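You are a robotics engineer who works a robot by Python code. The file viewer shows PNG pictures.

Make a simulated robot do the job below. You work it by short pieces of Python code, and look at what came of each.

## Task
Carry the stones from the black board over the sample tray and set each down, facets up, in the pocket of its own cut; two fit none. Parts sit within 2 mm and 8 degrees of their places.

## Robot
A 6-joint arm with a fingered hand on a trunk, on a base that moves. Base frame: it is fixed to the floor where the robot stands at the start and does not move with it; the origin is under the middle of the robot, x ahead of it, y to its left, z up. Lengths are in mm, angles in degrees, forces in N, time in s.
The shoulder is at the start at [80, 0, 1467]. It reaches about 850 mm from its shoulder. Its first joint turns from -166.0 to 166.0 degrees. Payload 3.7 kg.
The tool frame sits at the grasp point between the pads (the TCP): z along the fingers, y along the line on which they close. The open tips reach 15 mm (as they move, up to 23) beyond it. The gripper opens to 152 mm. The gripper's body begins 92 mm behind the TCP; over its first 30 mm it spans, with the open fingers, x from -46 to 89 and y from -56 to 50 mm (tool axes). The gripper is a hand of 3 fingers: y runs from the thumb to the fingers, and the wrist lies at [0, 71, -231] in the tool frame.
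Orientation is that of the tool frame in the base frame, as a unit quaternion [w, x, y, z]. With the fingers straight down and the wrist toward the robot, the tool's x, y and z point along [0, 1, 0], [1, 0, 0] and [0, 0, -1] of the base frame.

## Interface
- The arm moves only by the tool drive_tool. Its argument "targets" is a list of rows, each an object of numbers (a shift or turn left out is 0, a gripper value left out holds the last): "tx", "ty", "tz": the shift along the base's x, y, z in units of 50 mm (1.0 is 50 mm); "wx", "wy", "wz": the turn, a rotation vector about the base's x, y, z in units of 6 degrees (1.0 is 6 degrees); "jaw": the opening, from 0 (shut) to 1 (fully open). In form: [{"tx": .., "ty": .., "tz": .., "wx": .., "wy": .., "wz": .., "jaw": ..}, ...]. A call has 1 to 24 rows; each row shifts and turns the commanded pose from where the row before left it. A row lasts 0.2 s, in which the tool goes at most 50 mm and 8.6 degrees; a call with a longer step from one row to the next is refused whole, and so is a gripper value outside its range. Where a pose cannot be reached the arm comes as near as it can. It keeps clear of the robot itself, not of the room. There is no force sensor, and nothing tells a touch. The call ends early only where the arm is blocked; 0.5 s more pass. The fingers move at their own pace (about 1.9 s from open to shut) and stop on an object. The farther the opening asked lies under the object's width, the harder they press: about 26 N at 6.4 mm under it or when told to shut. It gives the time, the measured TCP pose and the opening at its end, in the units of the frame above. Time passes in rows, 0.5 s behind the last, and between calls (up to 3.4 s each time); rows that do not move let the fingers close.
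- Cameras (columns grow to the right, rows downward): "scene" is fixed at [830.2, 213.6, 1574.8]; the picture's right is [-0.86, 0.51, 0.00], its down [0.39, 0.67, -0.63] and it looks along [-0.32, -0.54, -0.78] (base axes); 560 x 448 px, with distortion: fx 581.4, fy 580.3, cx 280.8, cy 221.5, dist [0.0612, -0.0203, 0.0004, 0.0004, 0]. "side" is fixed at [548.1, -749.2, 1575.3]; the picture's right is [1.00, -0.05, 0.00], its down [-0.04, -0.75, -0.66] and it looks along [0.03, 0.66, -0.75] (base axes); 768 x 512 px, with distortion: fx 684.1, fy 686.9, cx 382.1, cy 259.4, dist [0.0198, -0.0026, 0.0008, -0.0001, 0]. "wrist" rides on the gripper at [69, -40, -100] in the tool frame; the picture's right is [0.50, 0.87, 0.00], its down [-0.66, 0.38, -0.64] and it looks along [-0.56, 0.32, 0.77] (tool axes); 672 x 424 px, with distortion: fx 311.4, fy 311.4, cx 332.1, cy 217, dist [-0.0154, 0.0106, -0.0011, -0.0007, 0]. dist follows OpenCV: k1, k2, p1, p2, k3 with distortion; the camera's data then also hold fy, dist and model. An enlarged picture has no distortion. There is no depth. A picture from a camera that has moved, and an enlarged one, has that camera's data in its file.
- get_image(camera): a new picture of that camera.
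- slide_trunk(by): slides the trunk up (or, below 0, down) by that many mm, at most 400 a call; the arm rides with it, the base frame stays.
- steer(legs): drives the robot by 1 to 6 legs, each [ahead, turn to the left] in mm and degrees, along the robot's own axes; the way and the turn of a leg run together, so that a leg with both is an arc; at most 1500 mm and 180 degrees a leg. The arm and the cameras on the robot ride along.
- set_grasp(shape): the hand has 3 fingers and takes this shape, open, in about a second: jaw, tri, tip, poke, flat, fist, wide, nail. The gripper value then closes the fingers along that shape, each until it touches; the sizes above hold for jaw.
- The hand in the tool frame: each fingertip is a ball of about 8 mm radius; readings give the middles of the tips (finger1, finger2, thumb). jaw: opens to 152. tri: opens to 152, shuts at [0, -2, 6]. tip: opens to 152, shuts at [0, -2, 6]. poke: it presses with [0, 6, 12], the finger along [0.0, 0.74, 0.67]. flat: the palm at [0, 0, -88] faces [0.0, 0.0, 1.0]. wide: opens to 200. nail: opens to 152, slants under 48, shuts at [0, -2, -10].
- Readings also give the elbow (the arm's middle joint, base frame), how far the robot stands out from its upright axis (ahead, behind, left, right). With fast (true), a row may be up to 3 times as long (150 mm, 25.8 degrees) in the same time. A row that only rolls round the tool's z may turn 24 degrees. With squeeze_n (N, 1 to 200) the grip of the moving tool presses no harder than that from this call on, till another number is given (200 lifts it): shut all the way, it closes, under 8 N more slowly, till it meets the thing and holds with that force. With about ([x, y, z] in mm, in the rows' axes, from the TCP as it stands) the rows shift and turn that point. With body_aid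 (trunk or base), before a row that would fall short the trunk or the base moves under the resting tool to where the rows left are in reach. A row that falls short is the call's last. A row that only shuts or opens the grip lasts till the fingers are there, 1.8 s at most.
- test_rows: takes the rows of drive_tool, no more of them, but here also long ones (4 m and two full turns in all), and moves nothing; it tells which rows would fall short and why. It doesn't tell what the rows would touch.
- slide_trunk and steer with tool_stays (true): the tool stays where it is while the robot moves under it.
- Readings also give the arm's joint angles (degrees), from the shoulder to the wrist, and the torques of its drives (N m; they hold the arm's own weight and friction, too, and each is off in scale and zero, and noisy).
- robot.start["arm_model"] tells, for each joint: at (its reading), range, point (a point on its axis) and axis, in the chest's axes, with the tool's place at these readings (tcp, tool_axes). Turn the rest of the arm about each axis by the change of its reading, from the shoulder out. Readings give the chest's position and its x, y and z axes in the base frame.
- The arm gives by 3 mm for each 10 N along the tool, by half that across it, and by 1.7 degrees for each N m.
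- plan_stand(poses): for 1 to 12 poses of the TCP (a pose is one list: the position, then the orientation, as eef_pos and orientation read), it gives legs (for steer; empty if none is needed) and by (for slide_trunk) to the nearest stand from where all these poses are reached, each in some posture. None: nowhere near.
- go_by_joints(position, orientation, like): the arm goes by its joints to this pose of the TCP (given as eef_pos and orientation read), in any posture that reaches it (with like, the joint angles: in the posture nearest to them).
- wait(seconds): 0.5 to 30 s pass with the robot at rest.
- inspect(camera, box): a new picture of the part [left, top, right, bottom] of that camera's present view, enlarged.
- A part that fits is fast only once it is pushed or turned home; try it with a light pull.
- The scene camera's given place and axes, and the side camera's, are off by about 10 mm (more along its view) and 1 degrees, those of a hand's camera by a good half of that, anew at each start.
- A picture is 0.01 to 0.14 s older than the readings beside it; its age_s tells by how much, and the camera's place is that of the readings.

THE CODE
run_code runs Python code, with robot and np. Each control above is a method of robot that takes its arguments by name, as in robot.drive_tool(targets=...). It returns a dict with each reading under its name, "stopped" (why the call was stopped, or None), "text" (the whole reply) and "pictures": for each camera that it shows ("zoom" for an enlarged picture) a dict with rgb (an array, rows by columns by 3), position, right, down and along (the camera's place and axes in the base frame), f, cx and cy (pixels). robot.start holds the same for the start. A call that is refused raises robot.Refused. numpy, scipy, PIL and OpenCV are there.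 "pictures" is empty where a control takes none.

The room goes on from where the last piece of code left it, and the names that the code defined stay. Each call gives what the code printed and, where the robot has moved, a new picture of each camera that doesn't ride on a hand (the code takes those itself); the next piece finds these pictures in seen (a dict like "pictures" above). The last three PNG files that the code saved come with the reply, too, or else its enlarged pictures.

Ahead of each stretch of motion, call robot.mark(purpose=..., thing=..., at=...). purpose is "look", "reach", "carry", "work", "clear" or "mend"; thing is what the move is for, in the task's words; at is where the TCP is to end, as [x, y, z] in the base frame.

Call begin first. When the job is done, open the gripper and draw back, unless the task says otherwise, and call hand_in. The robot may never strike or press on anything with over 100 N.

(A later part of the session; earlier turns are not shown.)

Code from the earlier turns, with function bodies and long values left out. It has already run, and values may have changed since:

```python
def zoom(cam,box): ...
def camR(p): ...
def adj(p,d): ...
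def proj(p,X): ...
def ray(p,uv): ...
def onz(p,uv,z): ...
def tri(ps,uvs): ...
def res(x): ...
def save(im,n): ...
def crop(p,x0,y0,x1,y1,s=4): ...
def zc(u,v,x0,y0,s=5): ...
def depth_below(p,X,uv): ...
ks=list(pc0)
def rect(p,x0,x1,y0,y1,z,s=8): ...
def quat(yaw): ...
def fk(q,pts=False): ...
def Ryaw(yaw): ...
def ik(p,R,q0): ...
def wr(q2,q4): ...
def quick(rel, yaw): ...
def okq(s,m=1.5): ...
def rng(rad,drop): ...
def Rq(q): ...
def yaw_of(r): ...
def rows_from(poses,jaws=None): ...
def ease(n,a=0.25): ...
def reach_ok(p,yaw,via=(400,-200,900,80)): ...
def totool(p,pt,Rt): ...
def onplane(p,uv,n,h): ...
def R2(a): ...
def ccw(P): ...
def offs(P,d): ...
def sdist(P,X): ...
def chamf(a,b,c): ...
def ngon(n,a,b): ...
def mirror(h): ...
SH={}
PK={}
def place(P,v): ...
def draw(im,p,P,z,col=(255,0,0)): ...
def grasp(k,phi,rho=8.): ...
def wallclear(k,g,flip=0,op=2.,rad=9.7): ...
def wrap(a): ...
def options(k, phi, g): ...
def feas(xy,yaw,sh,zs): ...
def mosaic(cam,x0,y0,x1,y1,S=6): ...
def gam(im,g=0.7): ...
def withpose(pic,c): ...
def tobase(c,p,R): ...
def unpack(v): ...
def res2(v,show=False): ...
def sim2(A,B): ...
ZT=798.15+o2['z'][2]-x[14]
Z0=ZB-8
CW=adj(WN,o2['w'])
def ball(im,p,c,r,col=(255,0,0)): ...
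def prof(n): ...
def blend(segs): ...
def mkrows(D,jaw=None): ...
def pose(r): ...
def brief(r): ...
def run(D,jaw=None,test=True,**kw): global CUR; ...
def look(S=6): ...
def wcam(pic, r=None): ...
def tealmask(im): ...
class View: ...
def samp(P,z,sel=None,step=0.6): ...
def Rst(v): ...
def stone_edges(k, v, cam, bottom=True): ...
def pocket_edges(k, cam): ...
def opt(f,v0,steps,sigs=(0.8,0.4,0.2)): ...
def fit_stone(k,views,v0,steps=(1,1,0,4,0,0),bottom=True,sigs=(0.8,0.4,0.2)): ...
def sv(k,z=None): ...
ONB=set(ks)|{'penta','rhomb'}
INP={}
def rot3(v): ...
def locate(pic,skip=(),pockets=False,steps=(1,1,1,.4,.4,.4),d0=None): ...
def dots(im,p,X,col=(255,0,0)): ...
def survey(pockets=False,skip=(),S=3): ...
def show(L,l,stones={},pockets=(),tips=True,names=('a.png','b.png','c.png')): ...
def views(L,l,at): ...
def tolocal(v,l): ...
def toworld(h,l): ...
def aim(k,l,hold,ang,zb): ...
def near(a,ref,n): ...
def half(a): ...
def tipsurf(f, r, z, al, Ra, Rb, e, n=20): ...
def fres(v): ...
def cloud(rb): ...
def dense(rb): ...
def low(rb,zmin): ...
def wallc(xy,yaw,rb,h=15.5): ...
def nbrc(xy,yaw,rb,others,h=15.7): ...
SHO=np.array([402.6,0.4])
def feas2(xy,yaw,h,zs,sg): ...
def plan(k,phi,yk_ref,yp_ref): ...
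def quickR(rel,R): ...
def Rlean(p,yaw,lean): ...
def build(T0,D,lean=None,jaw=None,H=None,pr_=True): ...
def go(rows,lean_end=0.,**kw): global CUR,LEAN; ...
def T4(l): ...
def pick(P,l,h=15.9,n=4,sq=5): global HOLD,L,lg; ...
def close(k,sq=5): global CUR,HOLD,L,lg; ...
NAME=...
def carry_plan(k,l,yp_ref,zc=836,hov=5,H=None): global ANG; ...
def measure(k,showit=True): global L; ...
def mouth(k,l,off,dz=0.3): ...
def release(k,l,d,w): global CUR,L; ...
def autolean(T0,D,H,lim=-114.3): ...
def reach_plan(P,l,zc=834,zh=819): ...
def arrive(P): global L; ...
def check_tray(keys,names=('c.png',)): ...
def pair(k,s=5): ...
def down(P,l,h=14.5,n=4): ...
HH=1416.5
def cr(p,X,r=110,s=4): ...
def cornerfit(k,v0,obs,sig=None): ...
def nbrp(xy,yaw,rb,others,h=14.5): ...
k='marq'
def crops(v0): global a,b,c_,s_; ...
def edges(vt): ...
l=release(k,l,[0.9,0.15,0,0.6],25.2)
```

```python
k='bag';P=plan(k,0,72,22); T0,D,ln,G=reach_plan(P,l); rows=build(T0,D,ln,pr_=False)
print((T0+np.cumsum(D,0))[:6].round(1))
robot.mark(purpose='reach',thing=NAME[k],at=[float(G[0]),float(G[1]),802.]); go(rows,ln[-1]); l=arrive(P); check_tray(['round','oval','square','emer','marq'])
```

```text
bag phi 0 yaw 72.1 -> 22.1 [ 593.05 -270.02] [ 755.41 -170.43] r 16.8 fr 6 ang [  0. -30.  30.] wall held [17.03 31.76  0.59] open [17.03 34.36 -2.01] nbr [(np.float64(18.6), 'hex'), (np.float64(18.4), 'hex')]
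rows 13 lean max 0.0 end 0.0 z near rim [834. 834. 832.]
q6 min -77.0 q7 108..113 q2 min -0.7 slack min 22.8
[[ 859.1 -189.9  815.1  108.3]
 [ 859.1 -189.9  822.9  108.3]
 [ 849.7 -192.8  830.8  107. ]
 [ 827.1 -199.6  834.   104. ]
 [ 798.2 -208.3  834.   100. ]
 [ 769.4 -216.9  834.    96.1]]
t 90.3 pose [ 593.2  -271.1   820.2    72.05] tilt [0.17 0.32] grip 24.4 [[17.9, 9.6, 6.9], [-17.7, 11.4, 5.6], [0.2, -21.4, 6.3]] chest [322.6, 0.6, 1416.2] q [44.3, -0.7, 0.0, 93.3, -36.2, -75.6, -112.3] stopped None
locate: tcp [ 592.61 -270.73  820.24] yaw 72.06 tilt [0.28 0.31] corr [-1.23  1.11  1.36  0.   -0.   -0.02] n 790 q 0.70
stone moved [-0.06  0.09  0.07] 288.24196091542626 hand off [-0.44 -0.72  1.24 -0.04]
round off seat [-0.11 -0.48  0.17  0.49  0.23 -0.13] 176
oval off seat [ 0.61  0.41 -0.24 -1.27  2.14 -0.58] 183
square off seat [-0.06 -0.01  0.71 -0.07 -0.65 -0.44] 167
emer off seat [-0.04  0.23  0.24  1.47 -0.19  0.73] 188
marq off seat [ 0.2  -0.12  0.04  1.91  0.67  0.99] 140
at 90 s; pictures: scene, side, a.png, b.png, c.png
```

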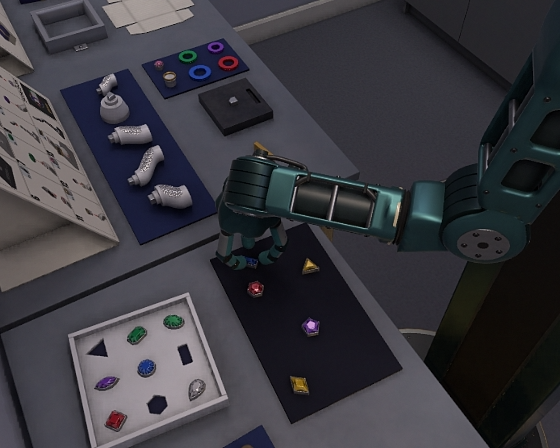

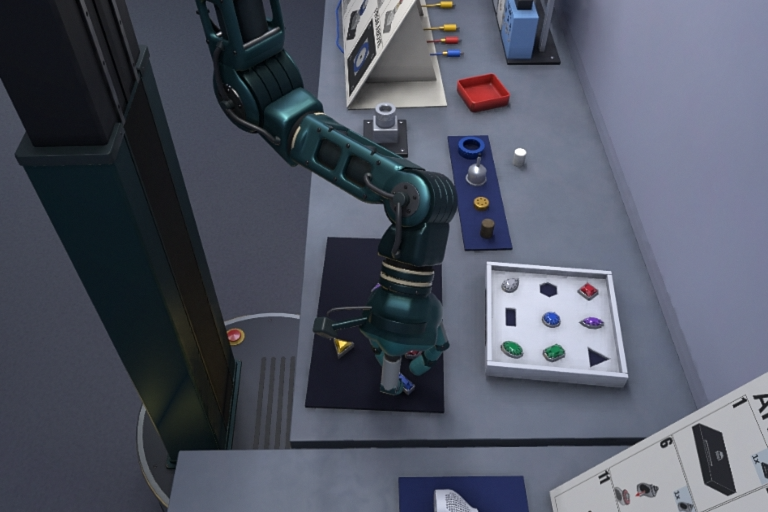

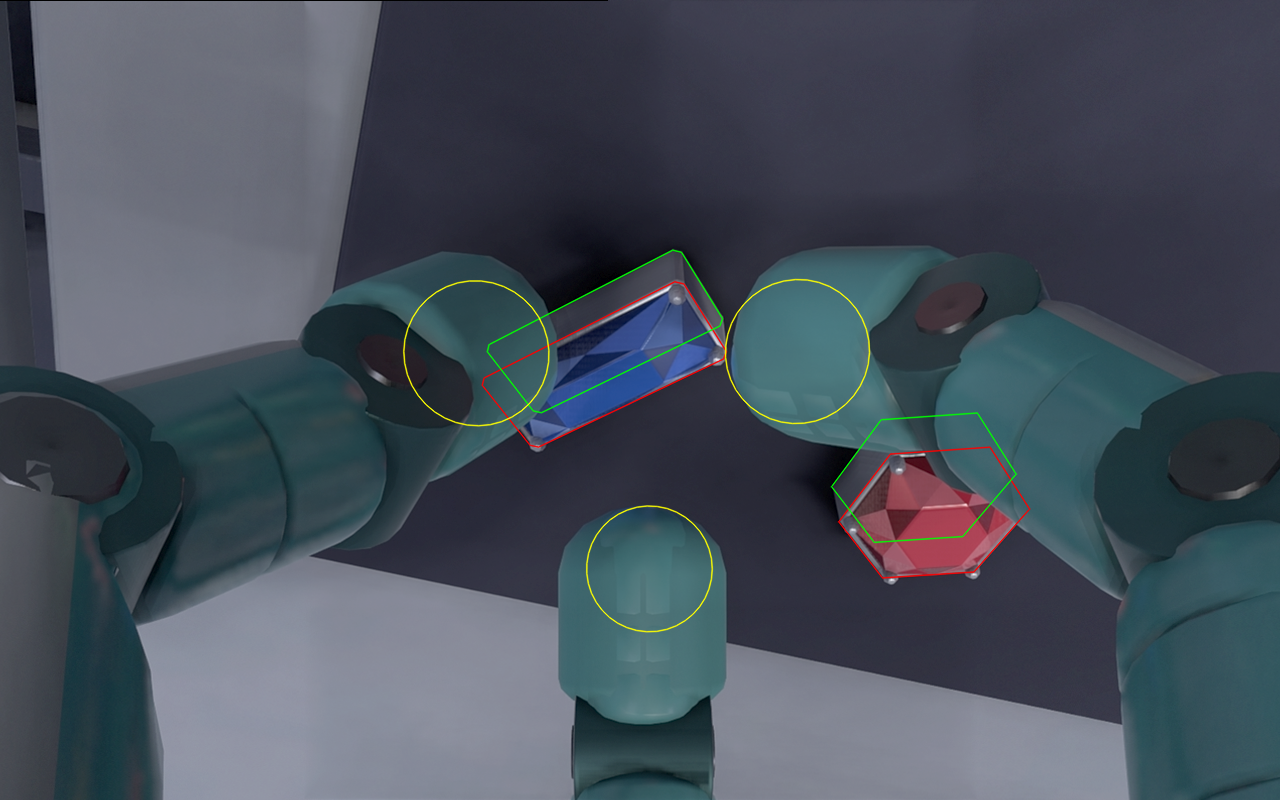

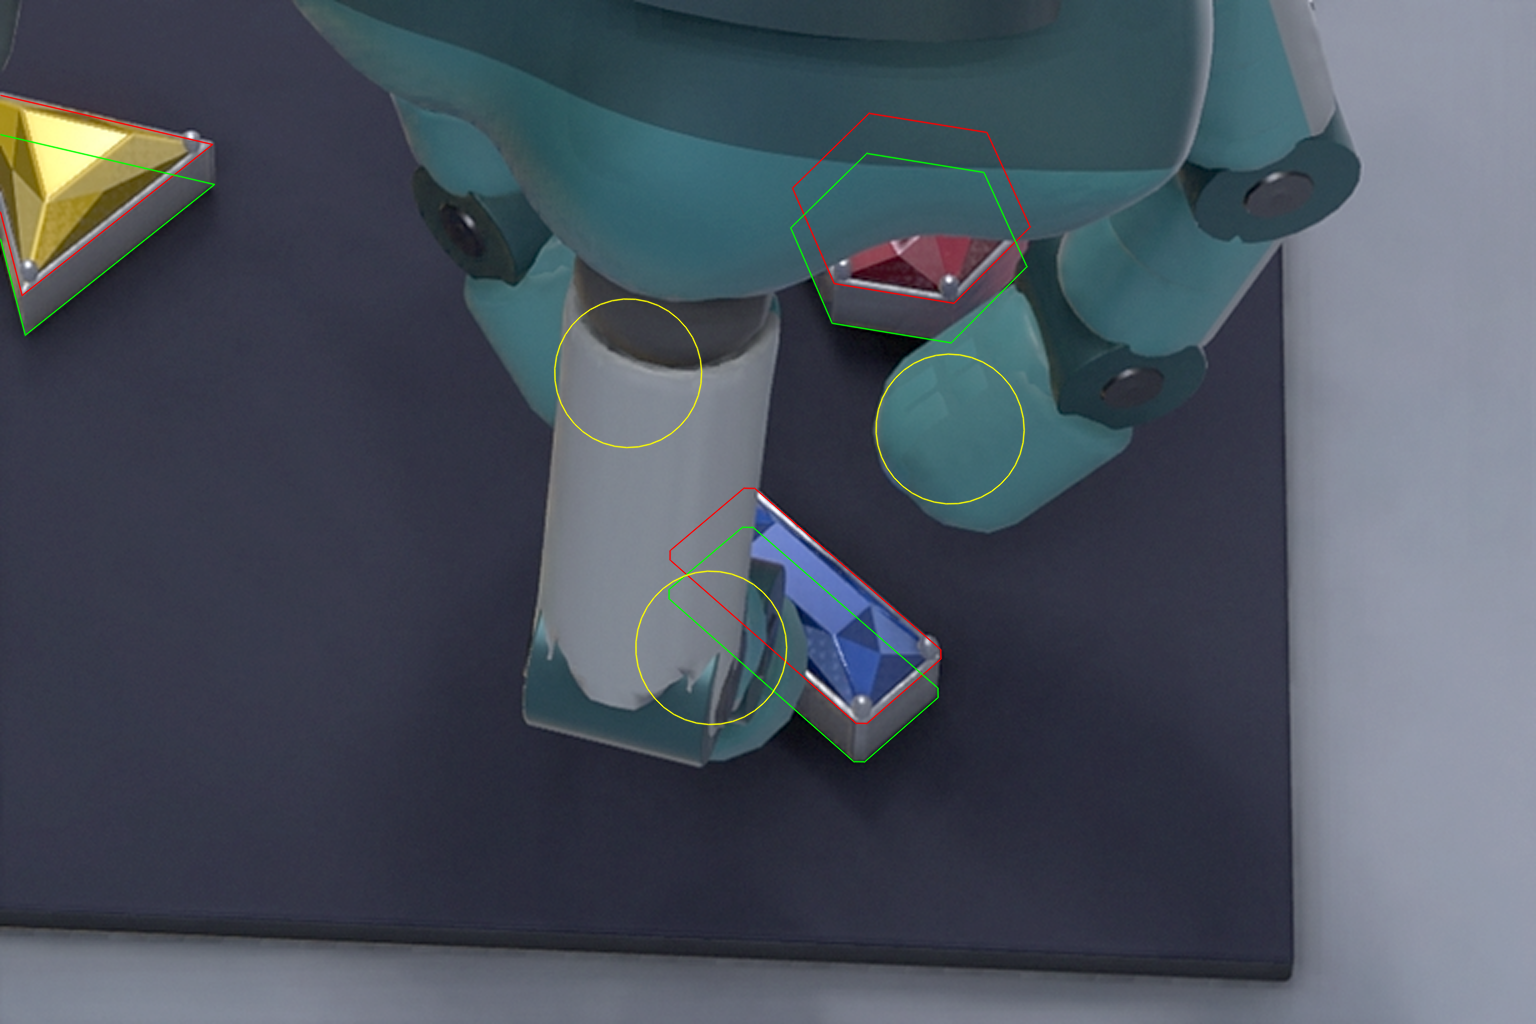

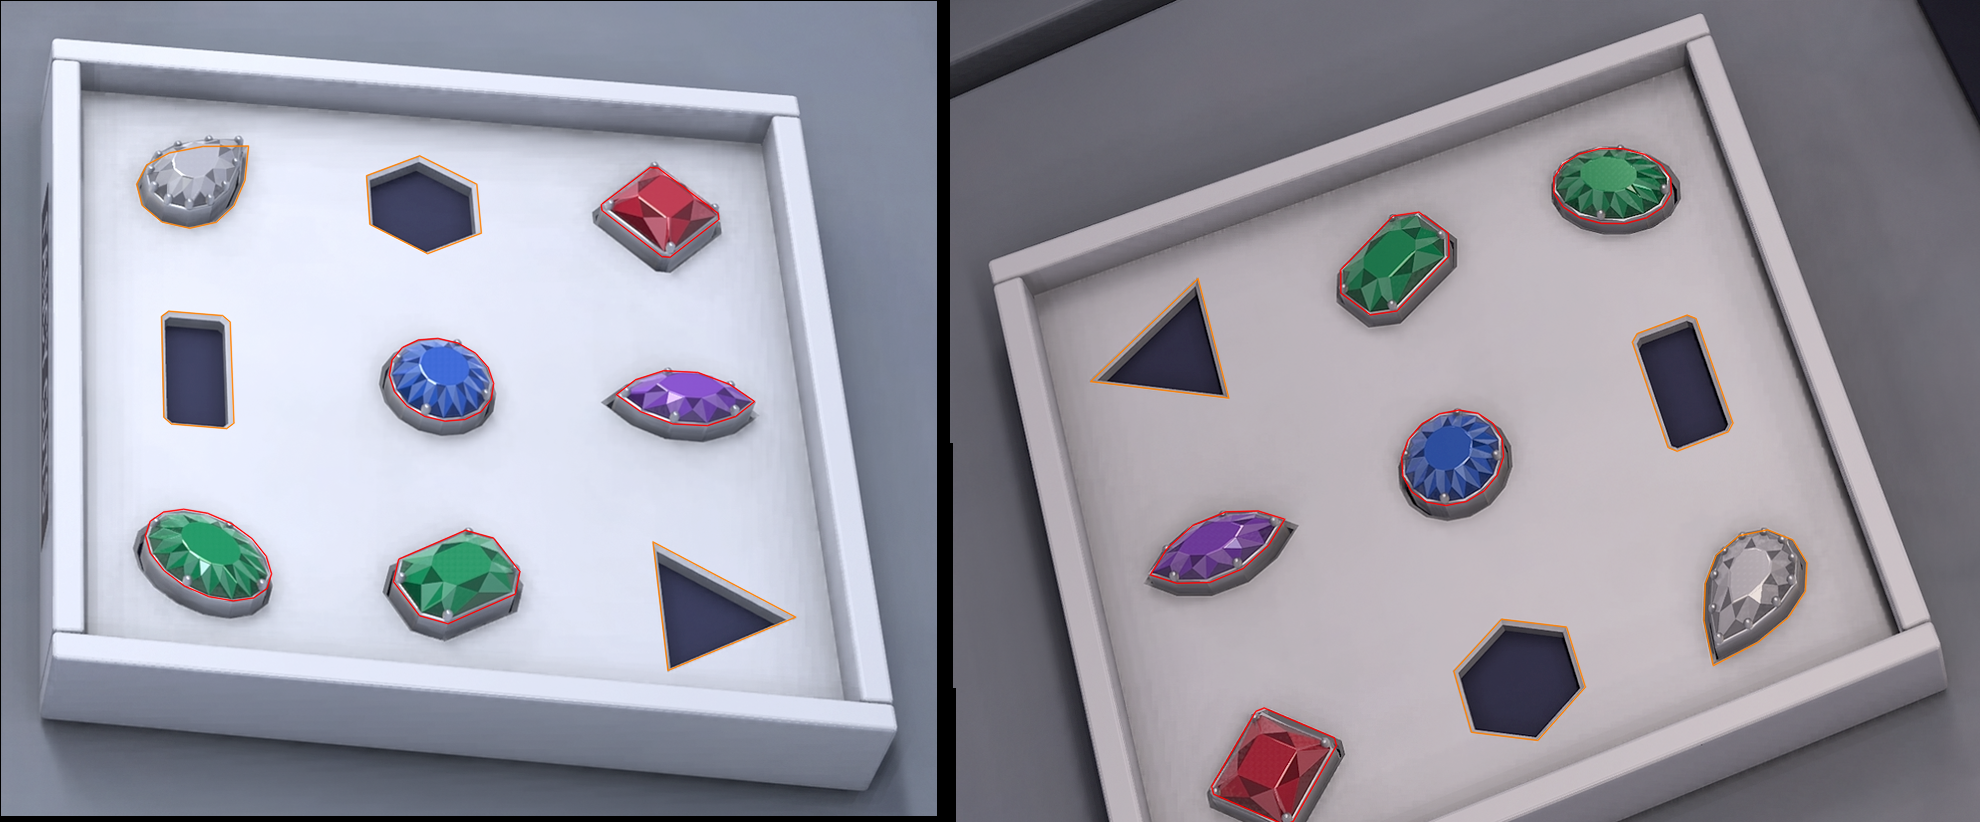

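```python
l=survey()
l=down(P,l,h=14.7)
if 13.3<l['p'][2]-Z0<15.4: v=close(k)
```

```text
locate: tcp [ 592.63 -270.82  820.41] yaw 72.07 tilt [0.23 0.28] corr [-1.22  1.01  1.54 -0.03  0.05 -0.01] n 936 q 0.71
down [  0.42   0.81 -18.57   0.04]
q6 min -75.1 q7 109..112 q2 min -0.6 slack min 123.5
t 91.4 pose [ 594.   -268.8   800.5    72.05] tilt [0.05 0.34] grip 24.4 [[17.9, 9.6, 6.9], [-17.7, 11.4, 5.6], [0.2, -21.4, 6.3]] chest [322.5, 0.7, 1416.2] q [44.0, -0.4, 0.0, 88.7, -37.1, -72.3, -109.4] stopped None
locate: tcp [ 592.76 -269.72  801.12] yaw 72.10 tilt [-0.    0.26] corr [ 0.2  -0.49  0.33  0.09  0.17 -0.01] n 1053 q 0.69
h 13.97 off [-0.3   0.29 -0.73 -0.01]
t 92.6 pose [ 594.5  -269.1   800.5    72.05] tilt [0.17 0.32] grip 13.6 [[11.2, 6.8, 6.0], [-13.2, 8.1, 6.3], [0.3, -14.2, 5.7]] chest [322.6, 0.4, 1416.2] q [44.0, -0.4, 0.0, 88.6, -37.1, -72.3, -109.4] stopped None
locate: tcp [ 593.25 -269.99  801.01] yaw 72.12 tilt [0.05 0.26] corr [-0.69  0.26  1.33 -0.    0.1   0.06] n 794 q 0.67
h 13.86 stone [ 598.45 -275.4   787.15  -46.81    0.      0.  ] moved [ 1.21 -0.75  1.08] 148.02930532355688
hold [-6.62 -3.62 13.84]
at 93 s; pictures: scene, side, a.png, b.png, c.png
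```

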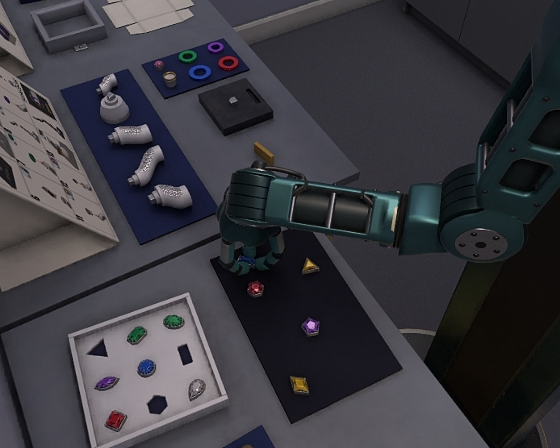

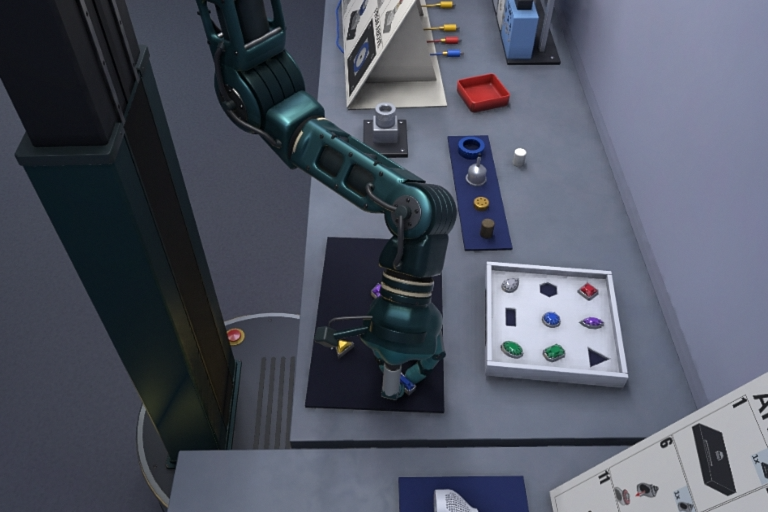

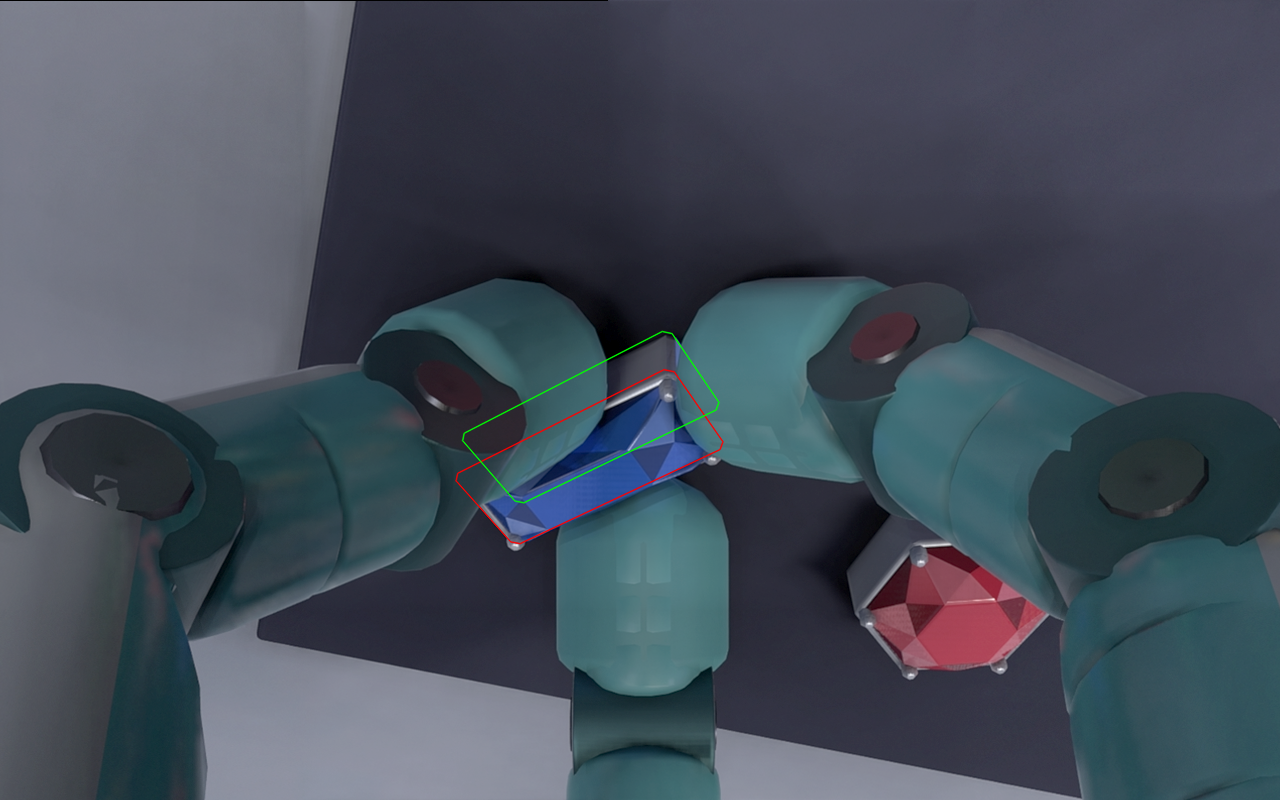

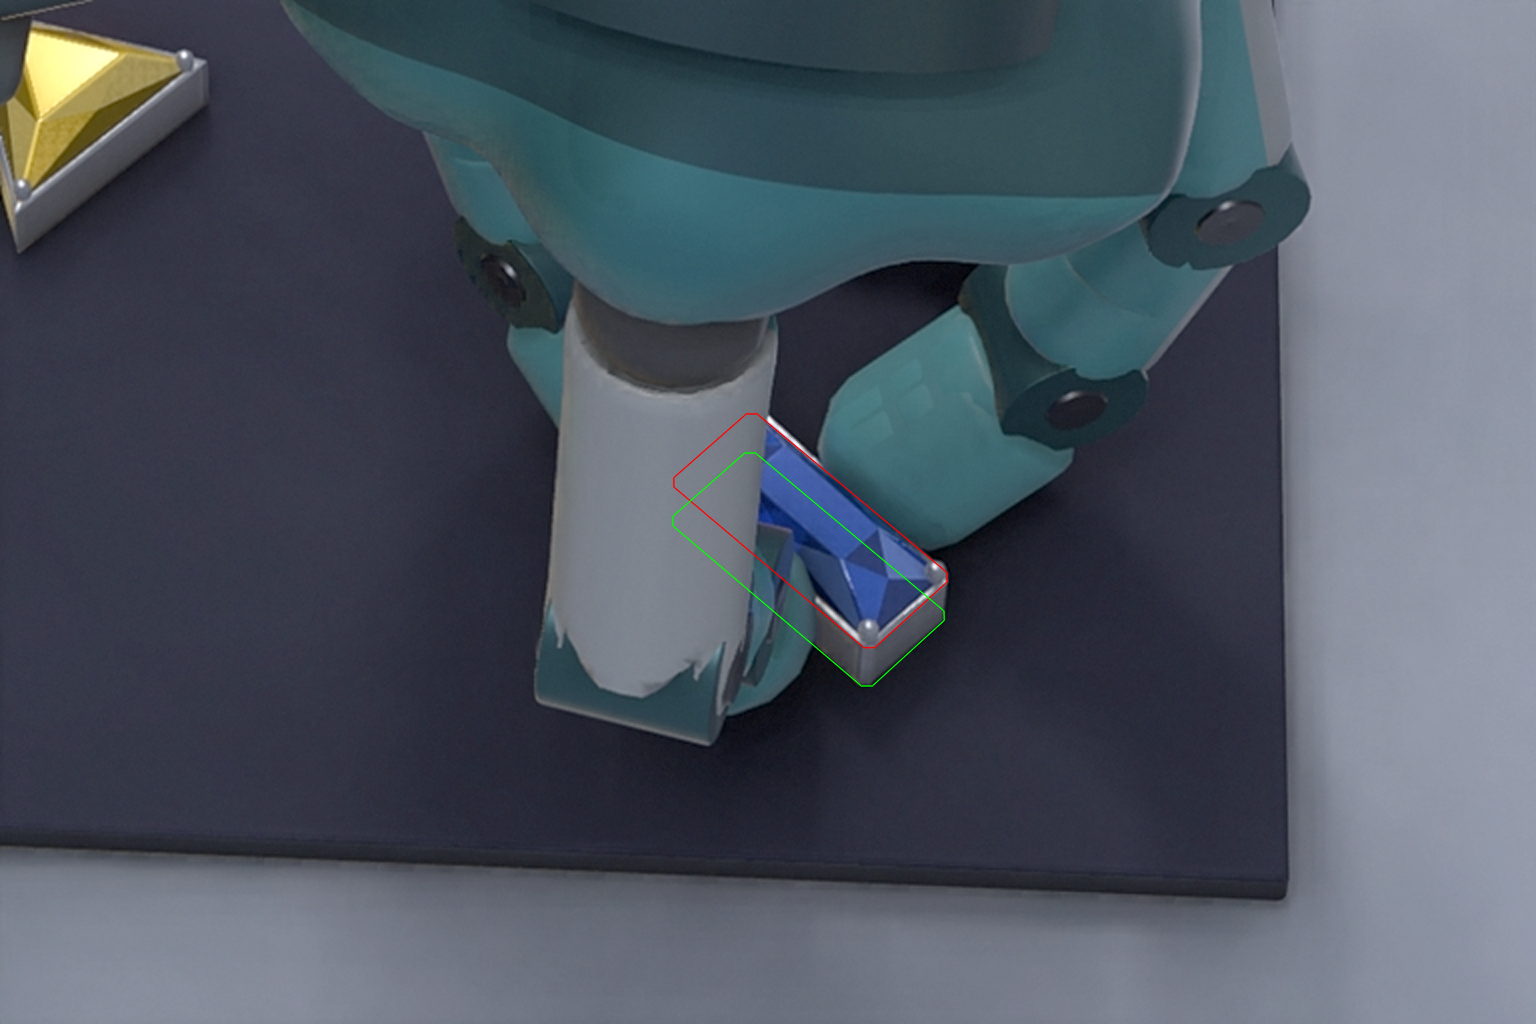

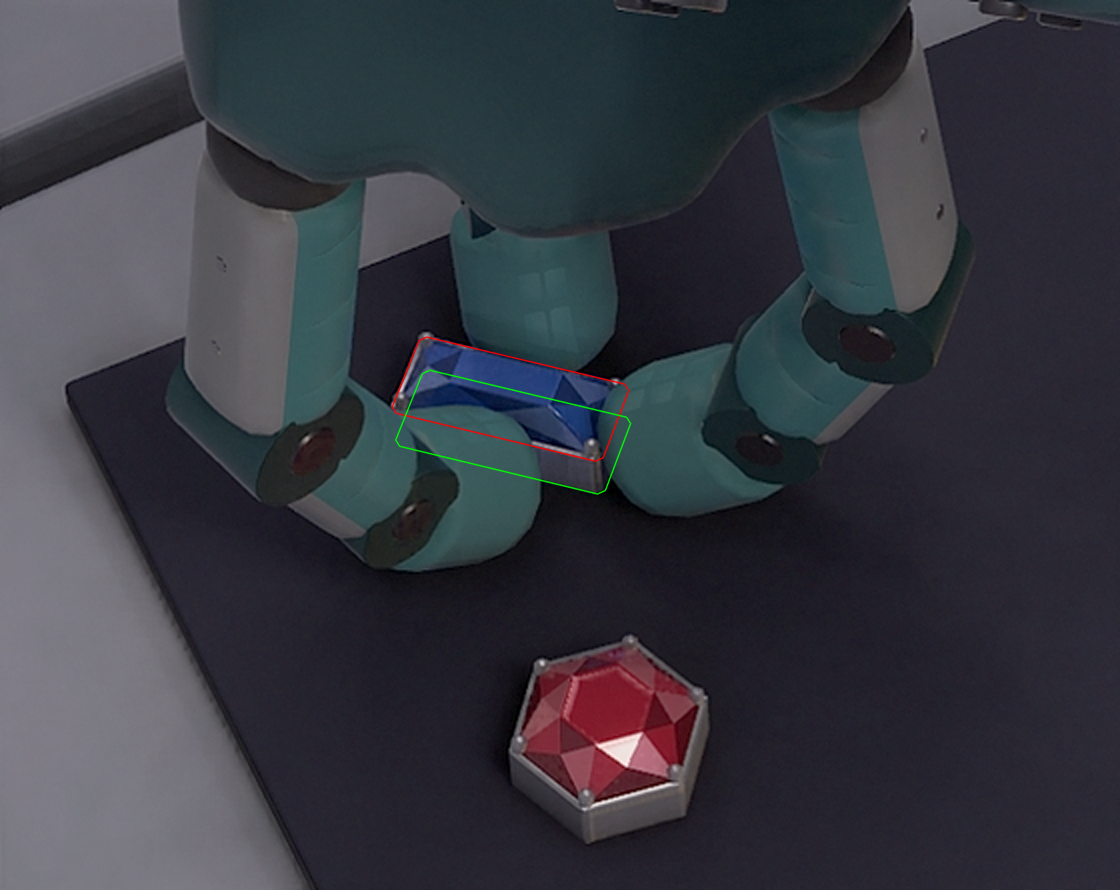

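```python
T0,D,ln,G=carry_plan(k,lg,22); rows=build(T0,D,ln,pr_=False); print(ln.round(1));print((T0+np.cumsum(D,0)).round(0)); assert ln[0]<0.5 and ln[-1]<0.1
ONB.discard(k); robot.mark(purpose='carry',thing=NAME[k],at=[float(G[0]),float(G[1]),812.]); go(rows,ln[-1]); l,v0,v,vw=measure(k)
```

```text
goal [ 755.5  -169.17  816.51   21.02] wall [17.27 32.1  -1.01] lean max 0.0 end 0.0 14
q6 min -113.9 q7 42..111 q2 min -0.5 slack min 30.2
[0. 0. 0. 0. 0. 0. 0. 0. 0. 0. 0. 0. 0. 0.]
[[ 593. -270.  805.   72.]
 [ 593. -270.  813.   72.]
 [ 601. -265.  824.   70.]
 [ 618. -254.  832.   64.]
 [ 641. -241.  836.   57.]
 [ 663. -227.  836.   50.]
 [ 686. -213.  836.   43.]
 [ 708. -199.  836.   36.]
 [ 731. -185.  836.   29.]
 [ 748. -174.  836.   23.]
 [ 755. -169.  833.   21.]
 [ 755. -169.  826.   21.]
 [ 755. -169.  819.   21.]
 [ 755. -169.  817.   21.]]
t 95.8 pose [ 756.8  -167.6   816.1    21.19] tilt [ 0.03 -0.16] grip 13.6 [[11.2, 6.8, 6.0], [-14.1, 7.7, 6.6], [0.3, -14.2, 5.7]] chest [322.4, 0.8, 1416.2] q [18.9, 28.3, 0.0, 50.5, -26.0, -109.4, -41.9] stopped None
locate: tcp [ 756.62 -169.77  815.23] yaw 21.33 tilt [0.27 0.26] corr [ 0.2  -0.69  0.66  0.43 -0.16  0.15] n 616 q 0.49
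off pocket: by hold [ 1.17 -0.58  3.69  0.3 ] by 3 cams [ 0.62 -0.07  4.9  -1.28] wrist [ 1.47 -0.82  3.69 -0.47] tilt [ 0.13 -0.04]
at 96 s; pictures: scene, side, a.png, b.png, c.png
```

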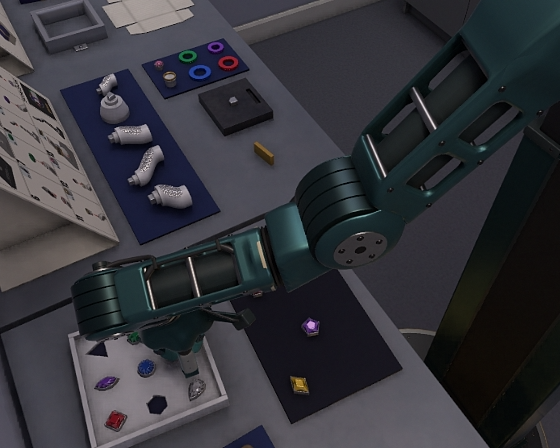

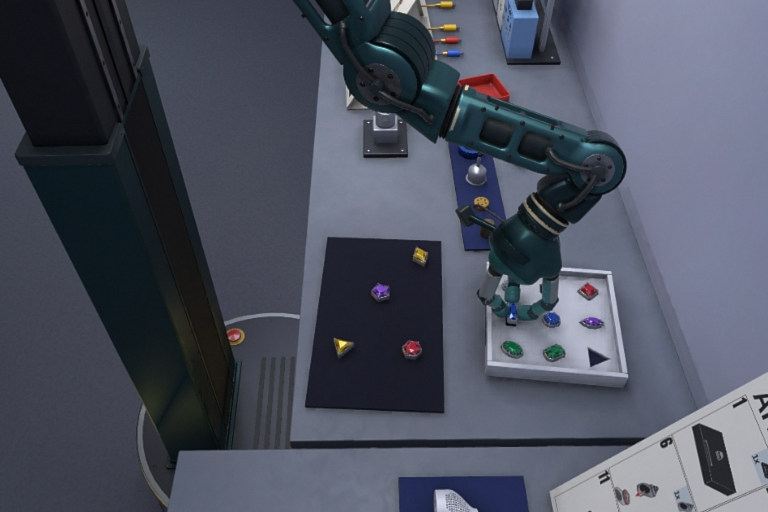

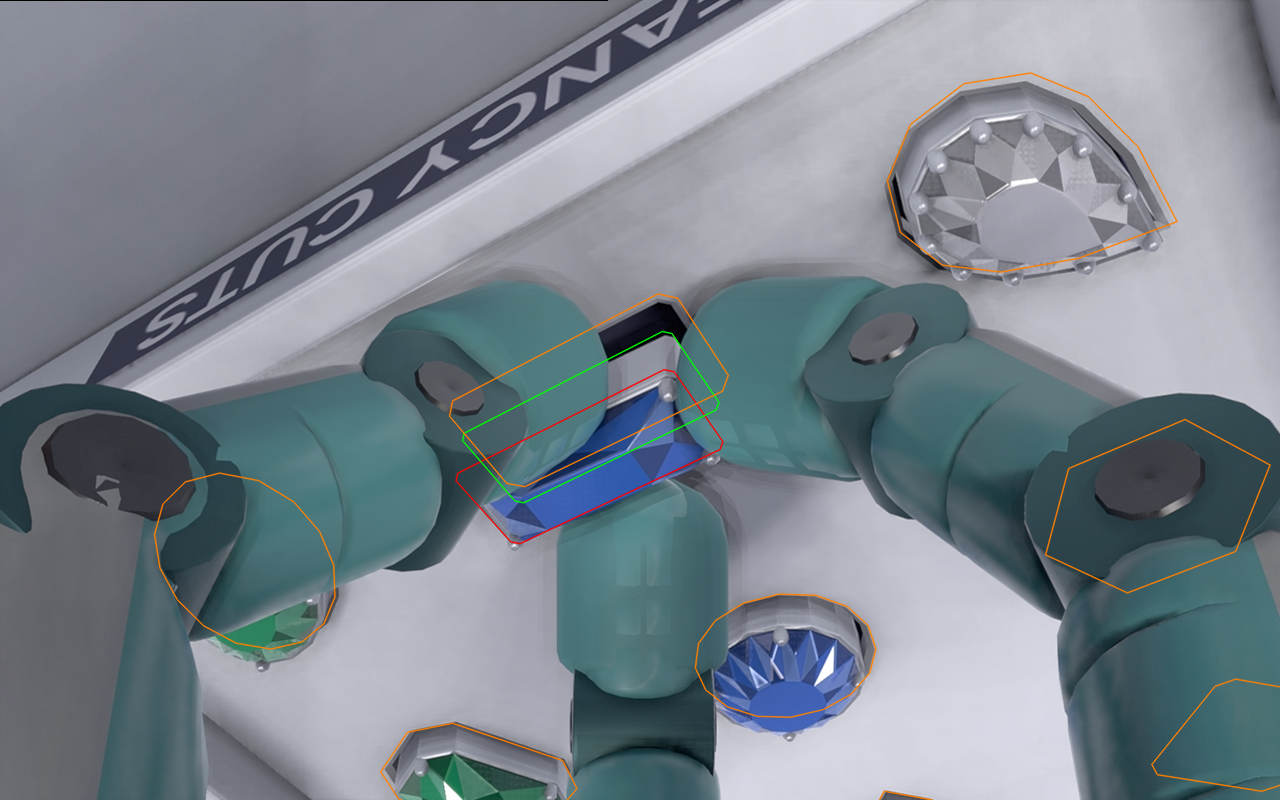

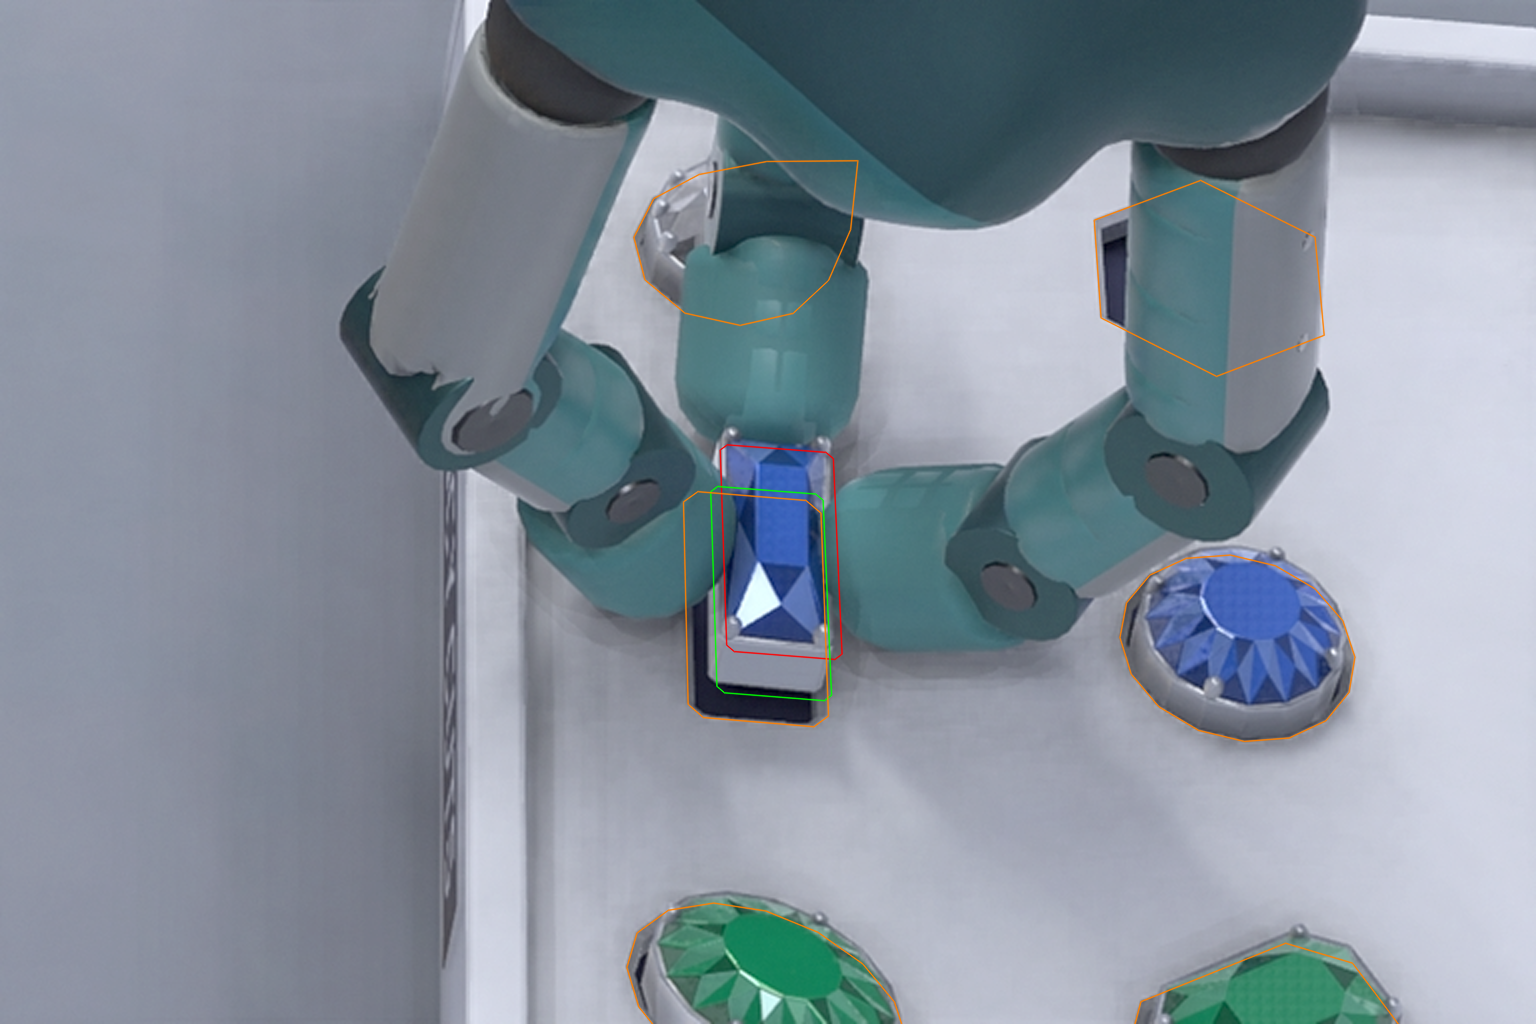

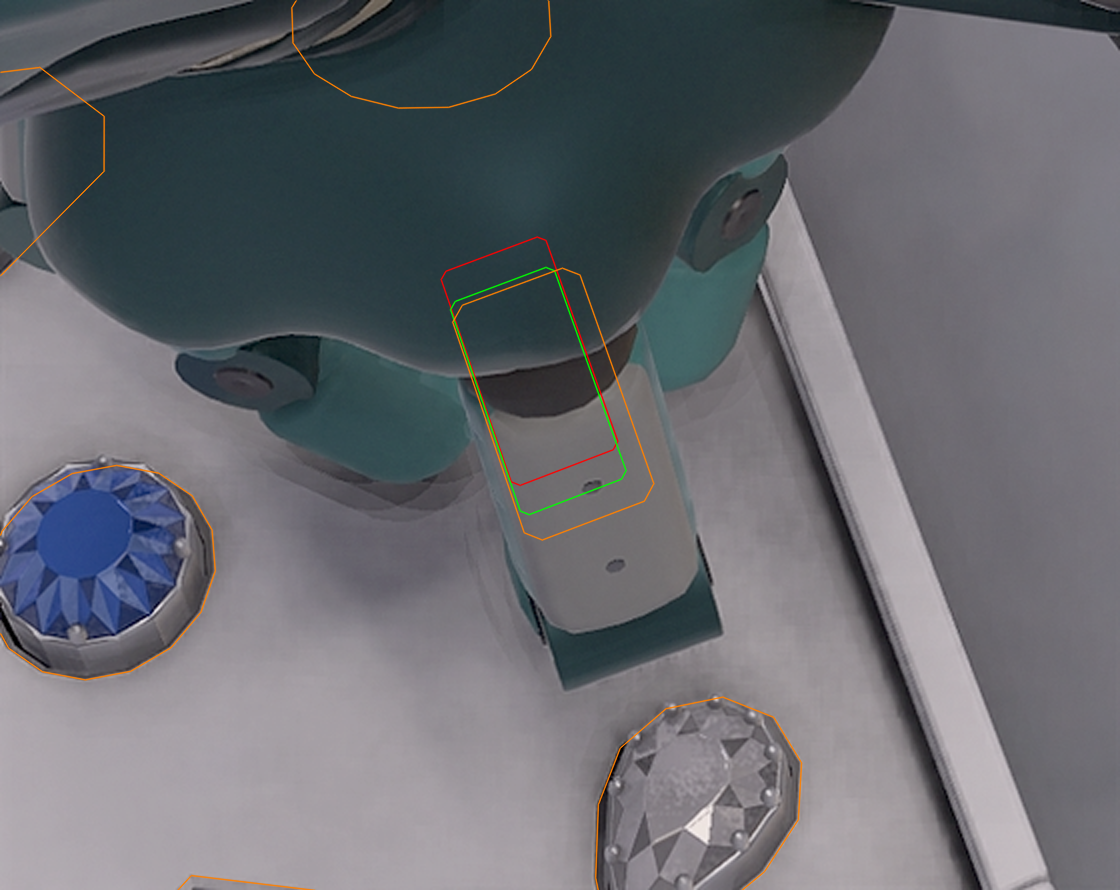

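```python
def locate(pic,skip=(),pockets=False,steps=(1,1,1,.4,.4,.4),d0=None):
    c,p,R=wcam(pic);V=View(c,p-[0,0,15]);Xs=[];Ts=[]
    for k in ONB:
        if k in skip or pockets:continue
        v=sv(k);X,T=stone_edges(k,v,c);Rr=Rst(v);Xs.append(X@Rr.T+v[:3]);Ts.append(T@Rr.T)
    if pockets:
        for k in ks:
            if k in INP or k in skip:
                P=place(SH[k],PK[k]);E=np.roll(P,-1,0)-P;N=np.c_[E[:,1],-E[:,0]];N/=np.linalg.norm(N,axis=1)[:,None]
                d=c['position']-np.r_[PK[k][:2],ZT];sl=(N@d[:2])/d[2]
                if (sl>-0.1).any():
                    X,T=samp(offs(P,1.5),ZT,sl>-0.1);Xs+=[X,X];Ts+=[T,T]
                if k in skip or k=='pear':continue
                v=INP[k];X,T=stone_edges(k,v,c,False);Rr=Rst(v);X=X@Rr.T+v[:3];T=T@Rr.T
            else: X,T=pocket_edges(k,c)
            Xs.append(X);Ts.append(T)
    X=np.vstack(Xs);T=np.vstack(Ts);u=proj(c,X);h,w=pic['rgb'].shape[:2];ok=(u[:,0]>15)&(u[:,0]<w-15)&(u[:,1]>15)&(u[:,1]<h-15)&((X-c['position'])@c['along']>30)
    ok[ok]=V.mask[u[ok,1].astype(int),u[ok,0].astype(int)]<0.5;X=X[ok];T=T[ok]
    def cam(v): return withpose(pic,tobase(CW,p+v[:3],rot3(v[3:])@R))
    def f(v,sg): return V.score(X,T,sg,cam(v))-0.5*np.sum((v[3:]/0.2)**2)-0.1*np.sum(v[:3]**2)
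    v,s=max([opt(f,np.zeros(6) if d0 is None else d0,steps,sg) for sg in ((1.0,0.5,0.25,0.25),(0.5,0.25,0.25))],key=lambda o:o[1]);P=p+v[:3];Rr=rot3(v[3:])@R
    print('locate: tcp',P,'yaw %.2f'%np.degrees(np.arctan2(Rr[1,1],Rr[0,1])),'tilt',np.degrees(Rr[:2,2]),'corr',v,'n',len(X),'q %.2f'%(s/len(X)))
    return dict(p=P,R=Rr,cam=cam(v),yaw=np.degrees(np.arctan2(Rr[1,1],Rr[0,1])),X=X)
l,v0,v,vw=measure(k,showit=False)
crops(v0)
p=withpose(l['M'],l['cam']);im=gam(p['rgb'])
for j in ks: draw(im,p,place(offs(SH[j],1.5),PK[j]),ZT,(255,128,0))
save(im,'c.png')
```

```text
locate: tcp [ 755.47 -168.87  816.75] yaw 21.20 tilt [-0.02 -0.  ] corr [-0.95  0.22  2.18  0.17  0.13  0.02] n 1105 q 0.66
off pocket: by hold [-0.06  0.27  5.26  0.17] by 3 cams [-1.6   1.25  6.93 -0.62] wrist [ 0.22  0.04  5.26 -0.58] tilt [-0.13  0.25]
at 96 s; pictures: a.png, b.png
```

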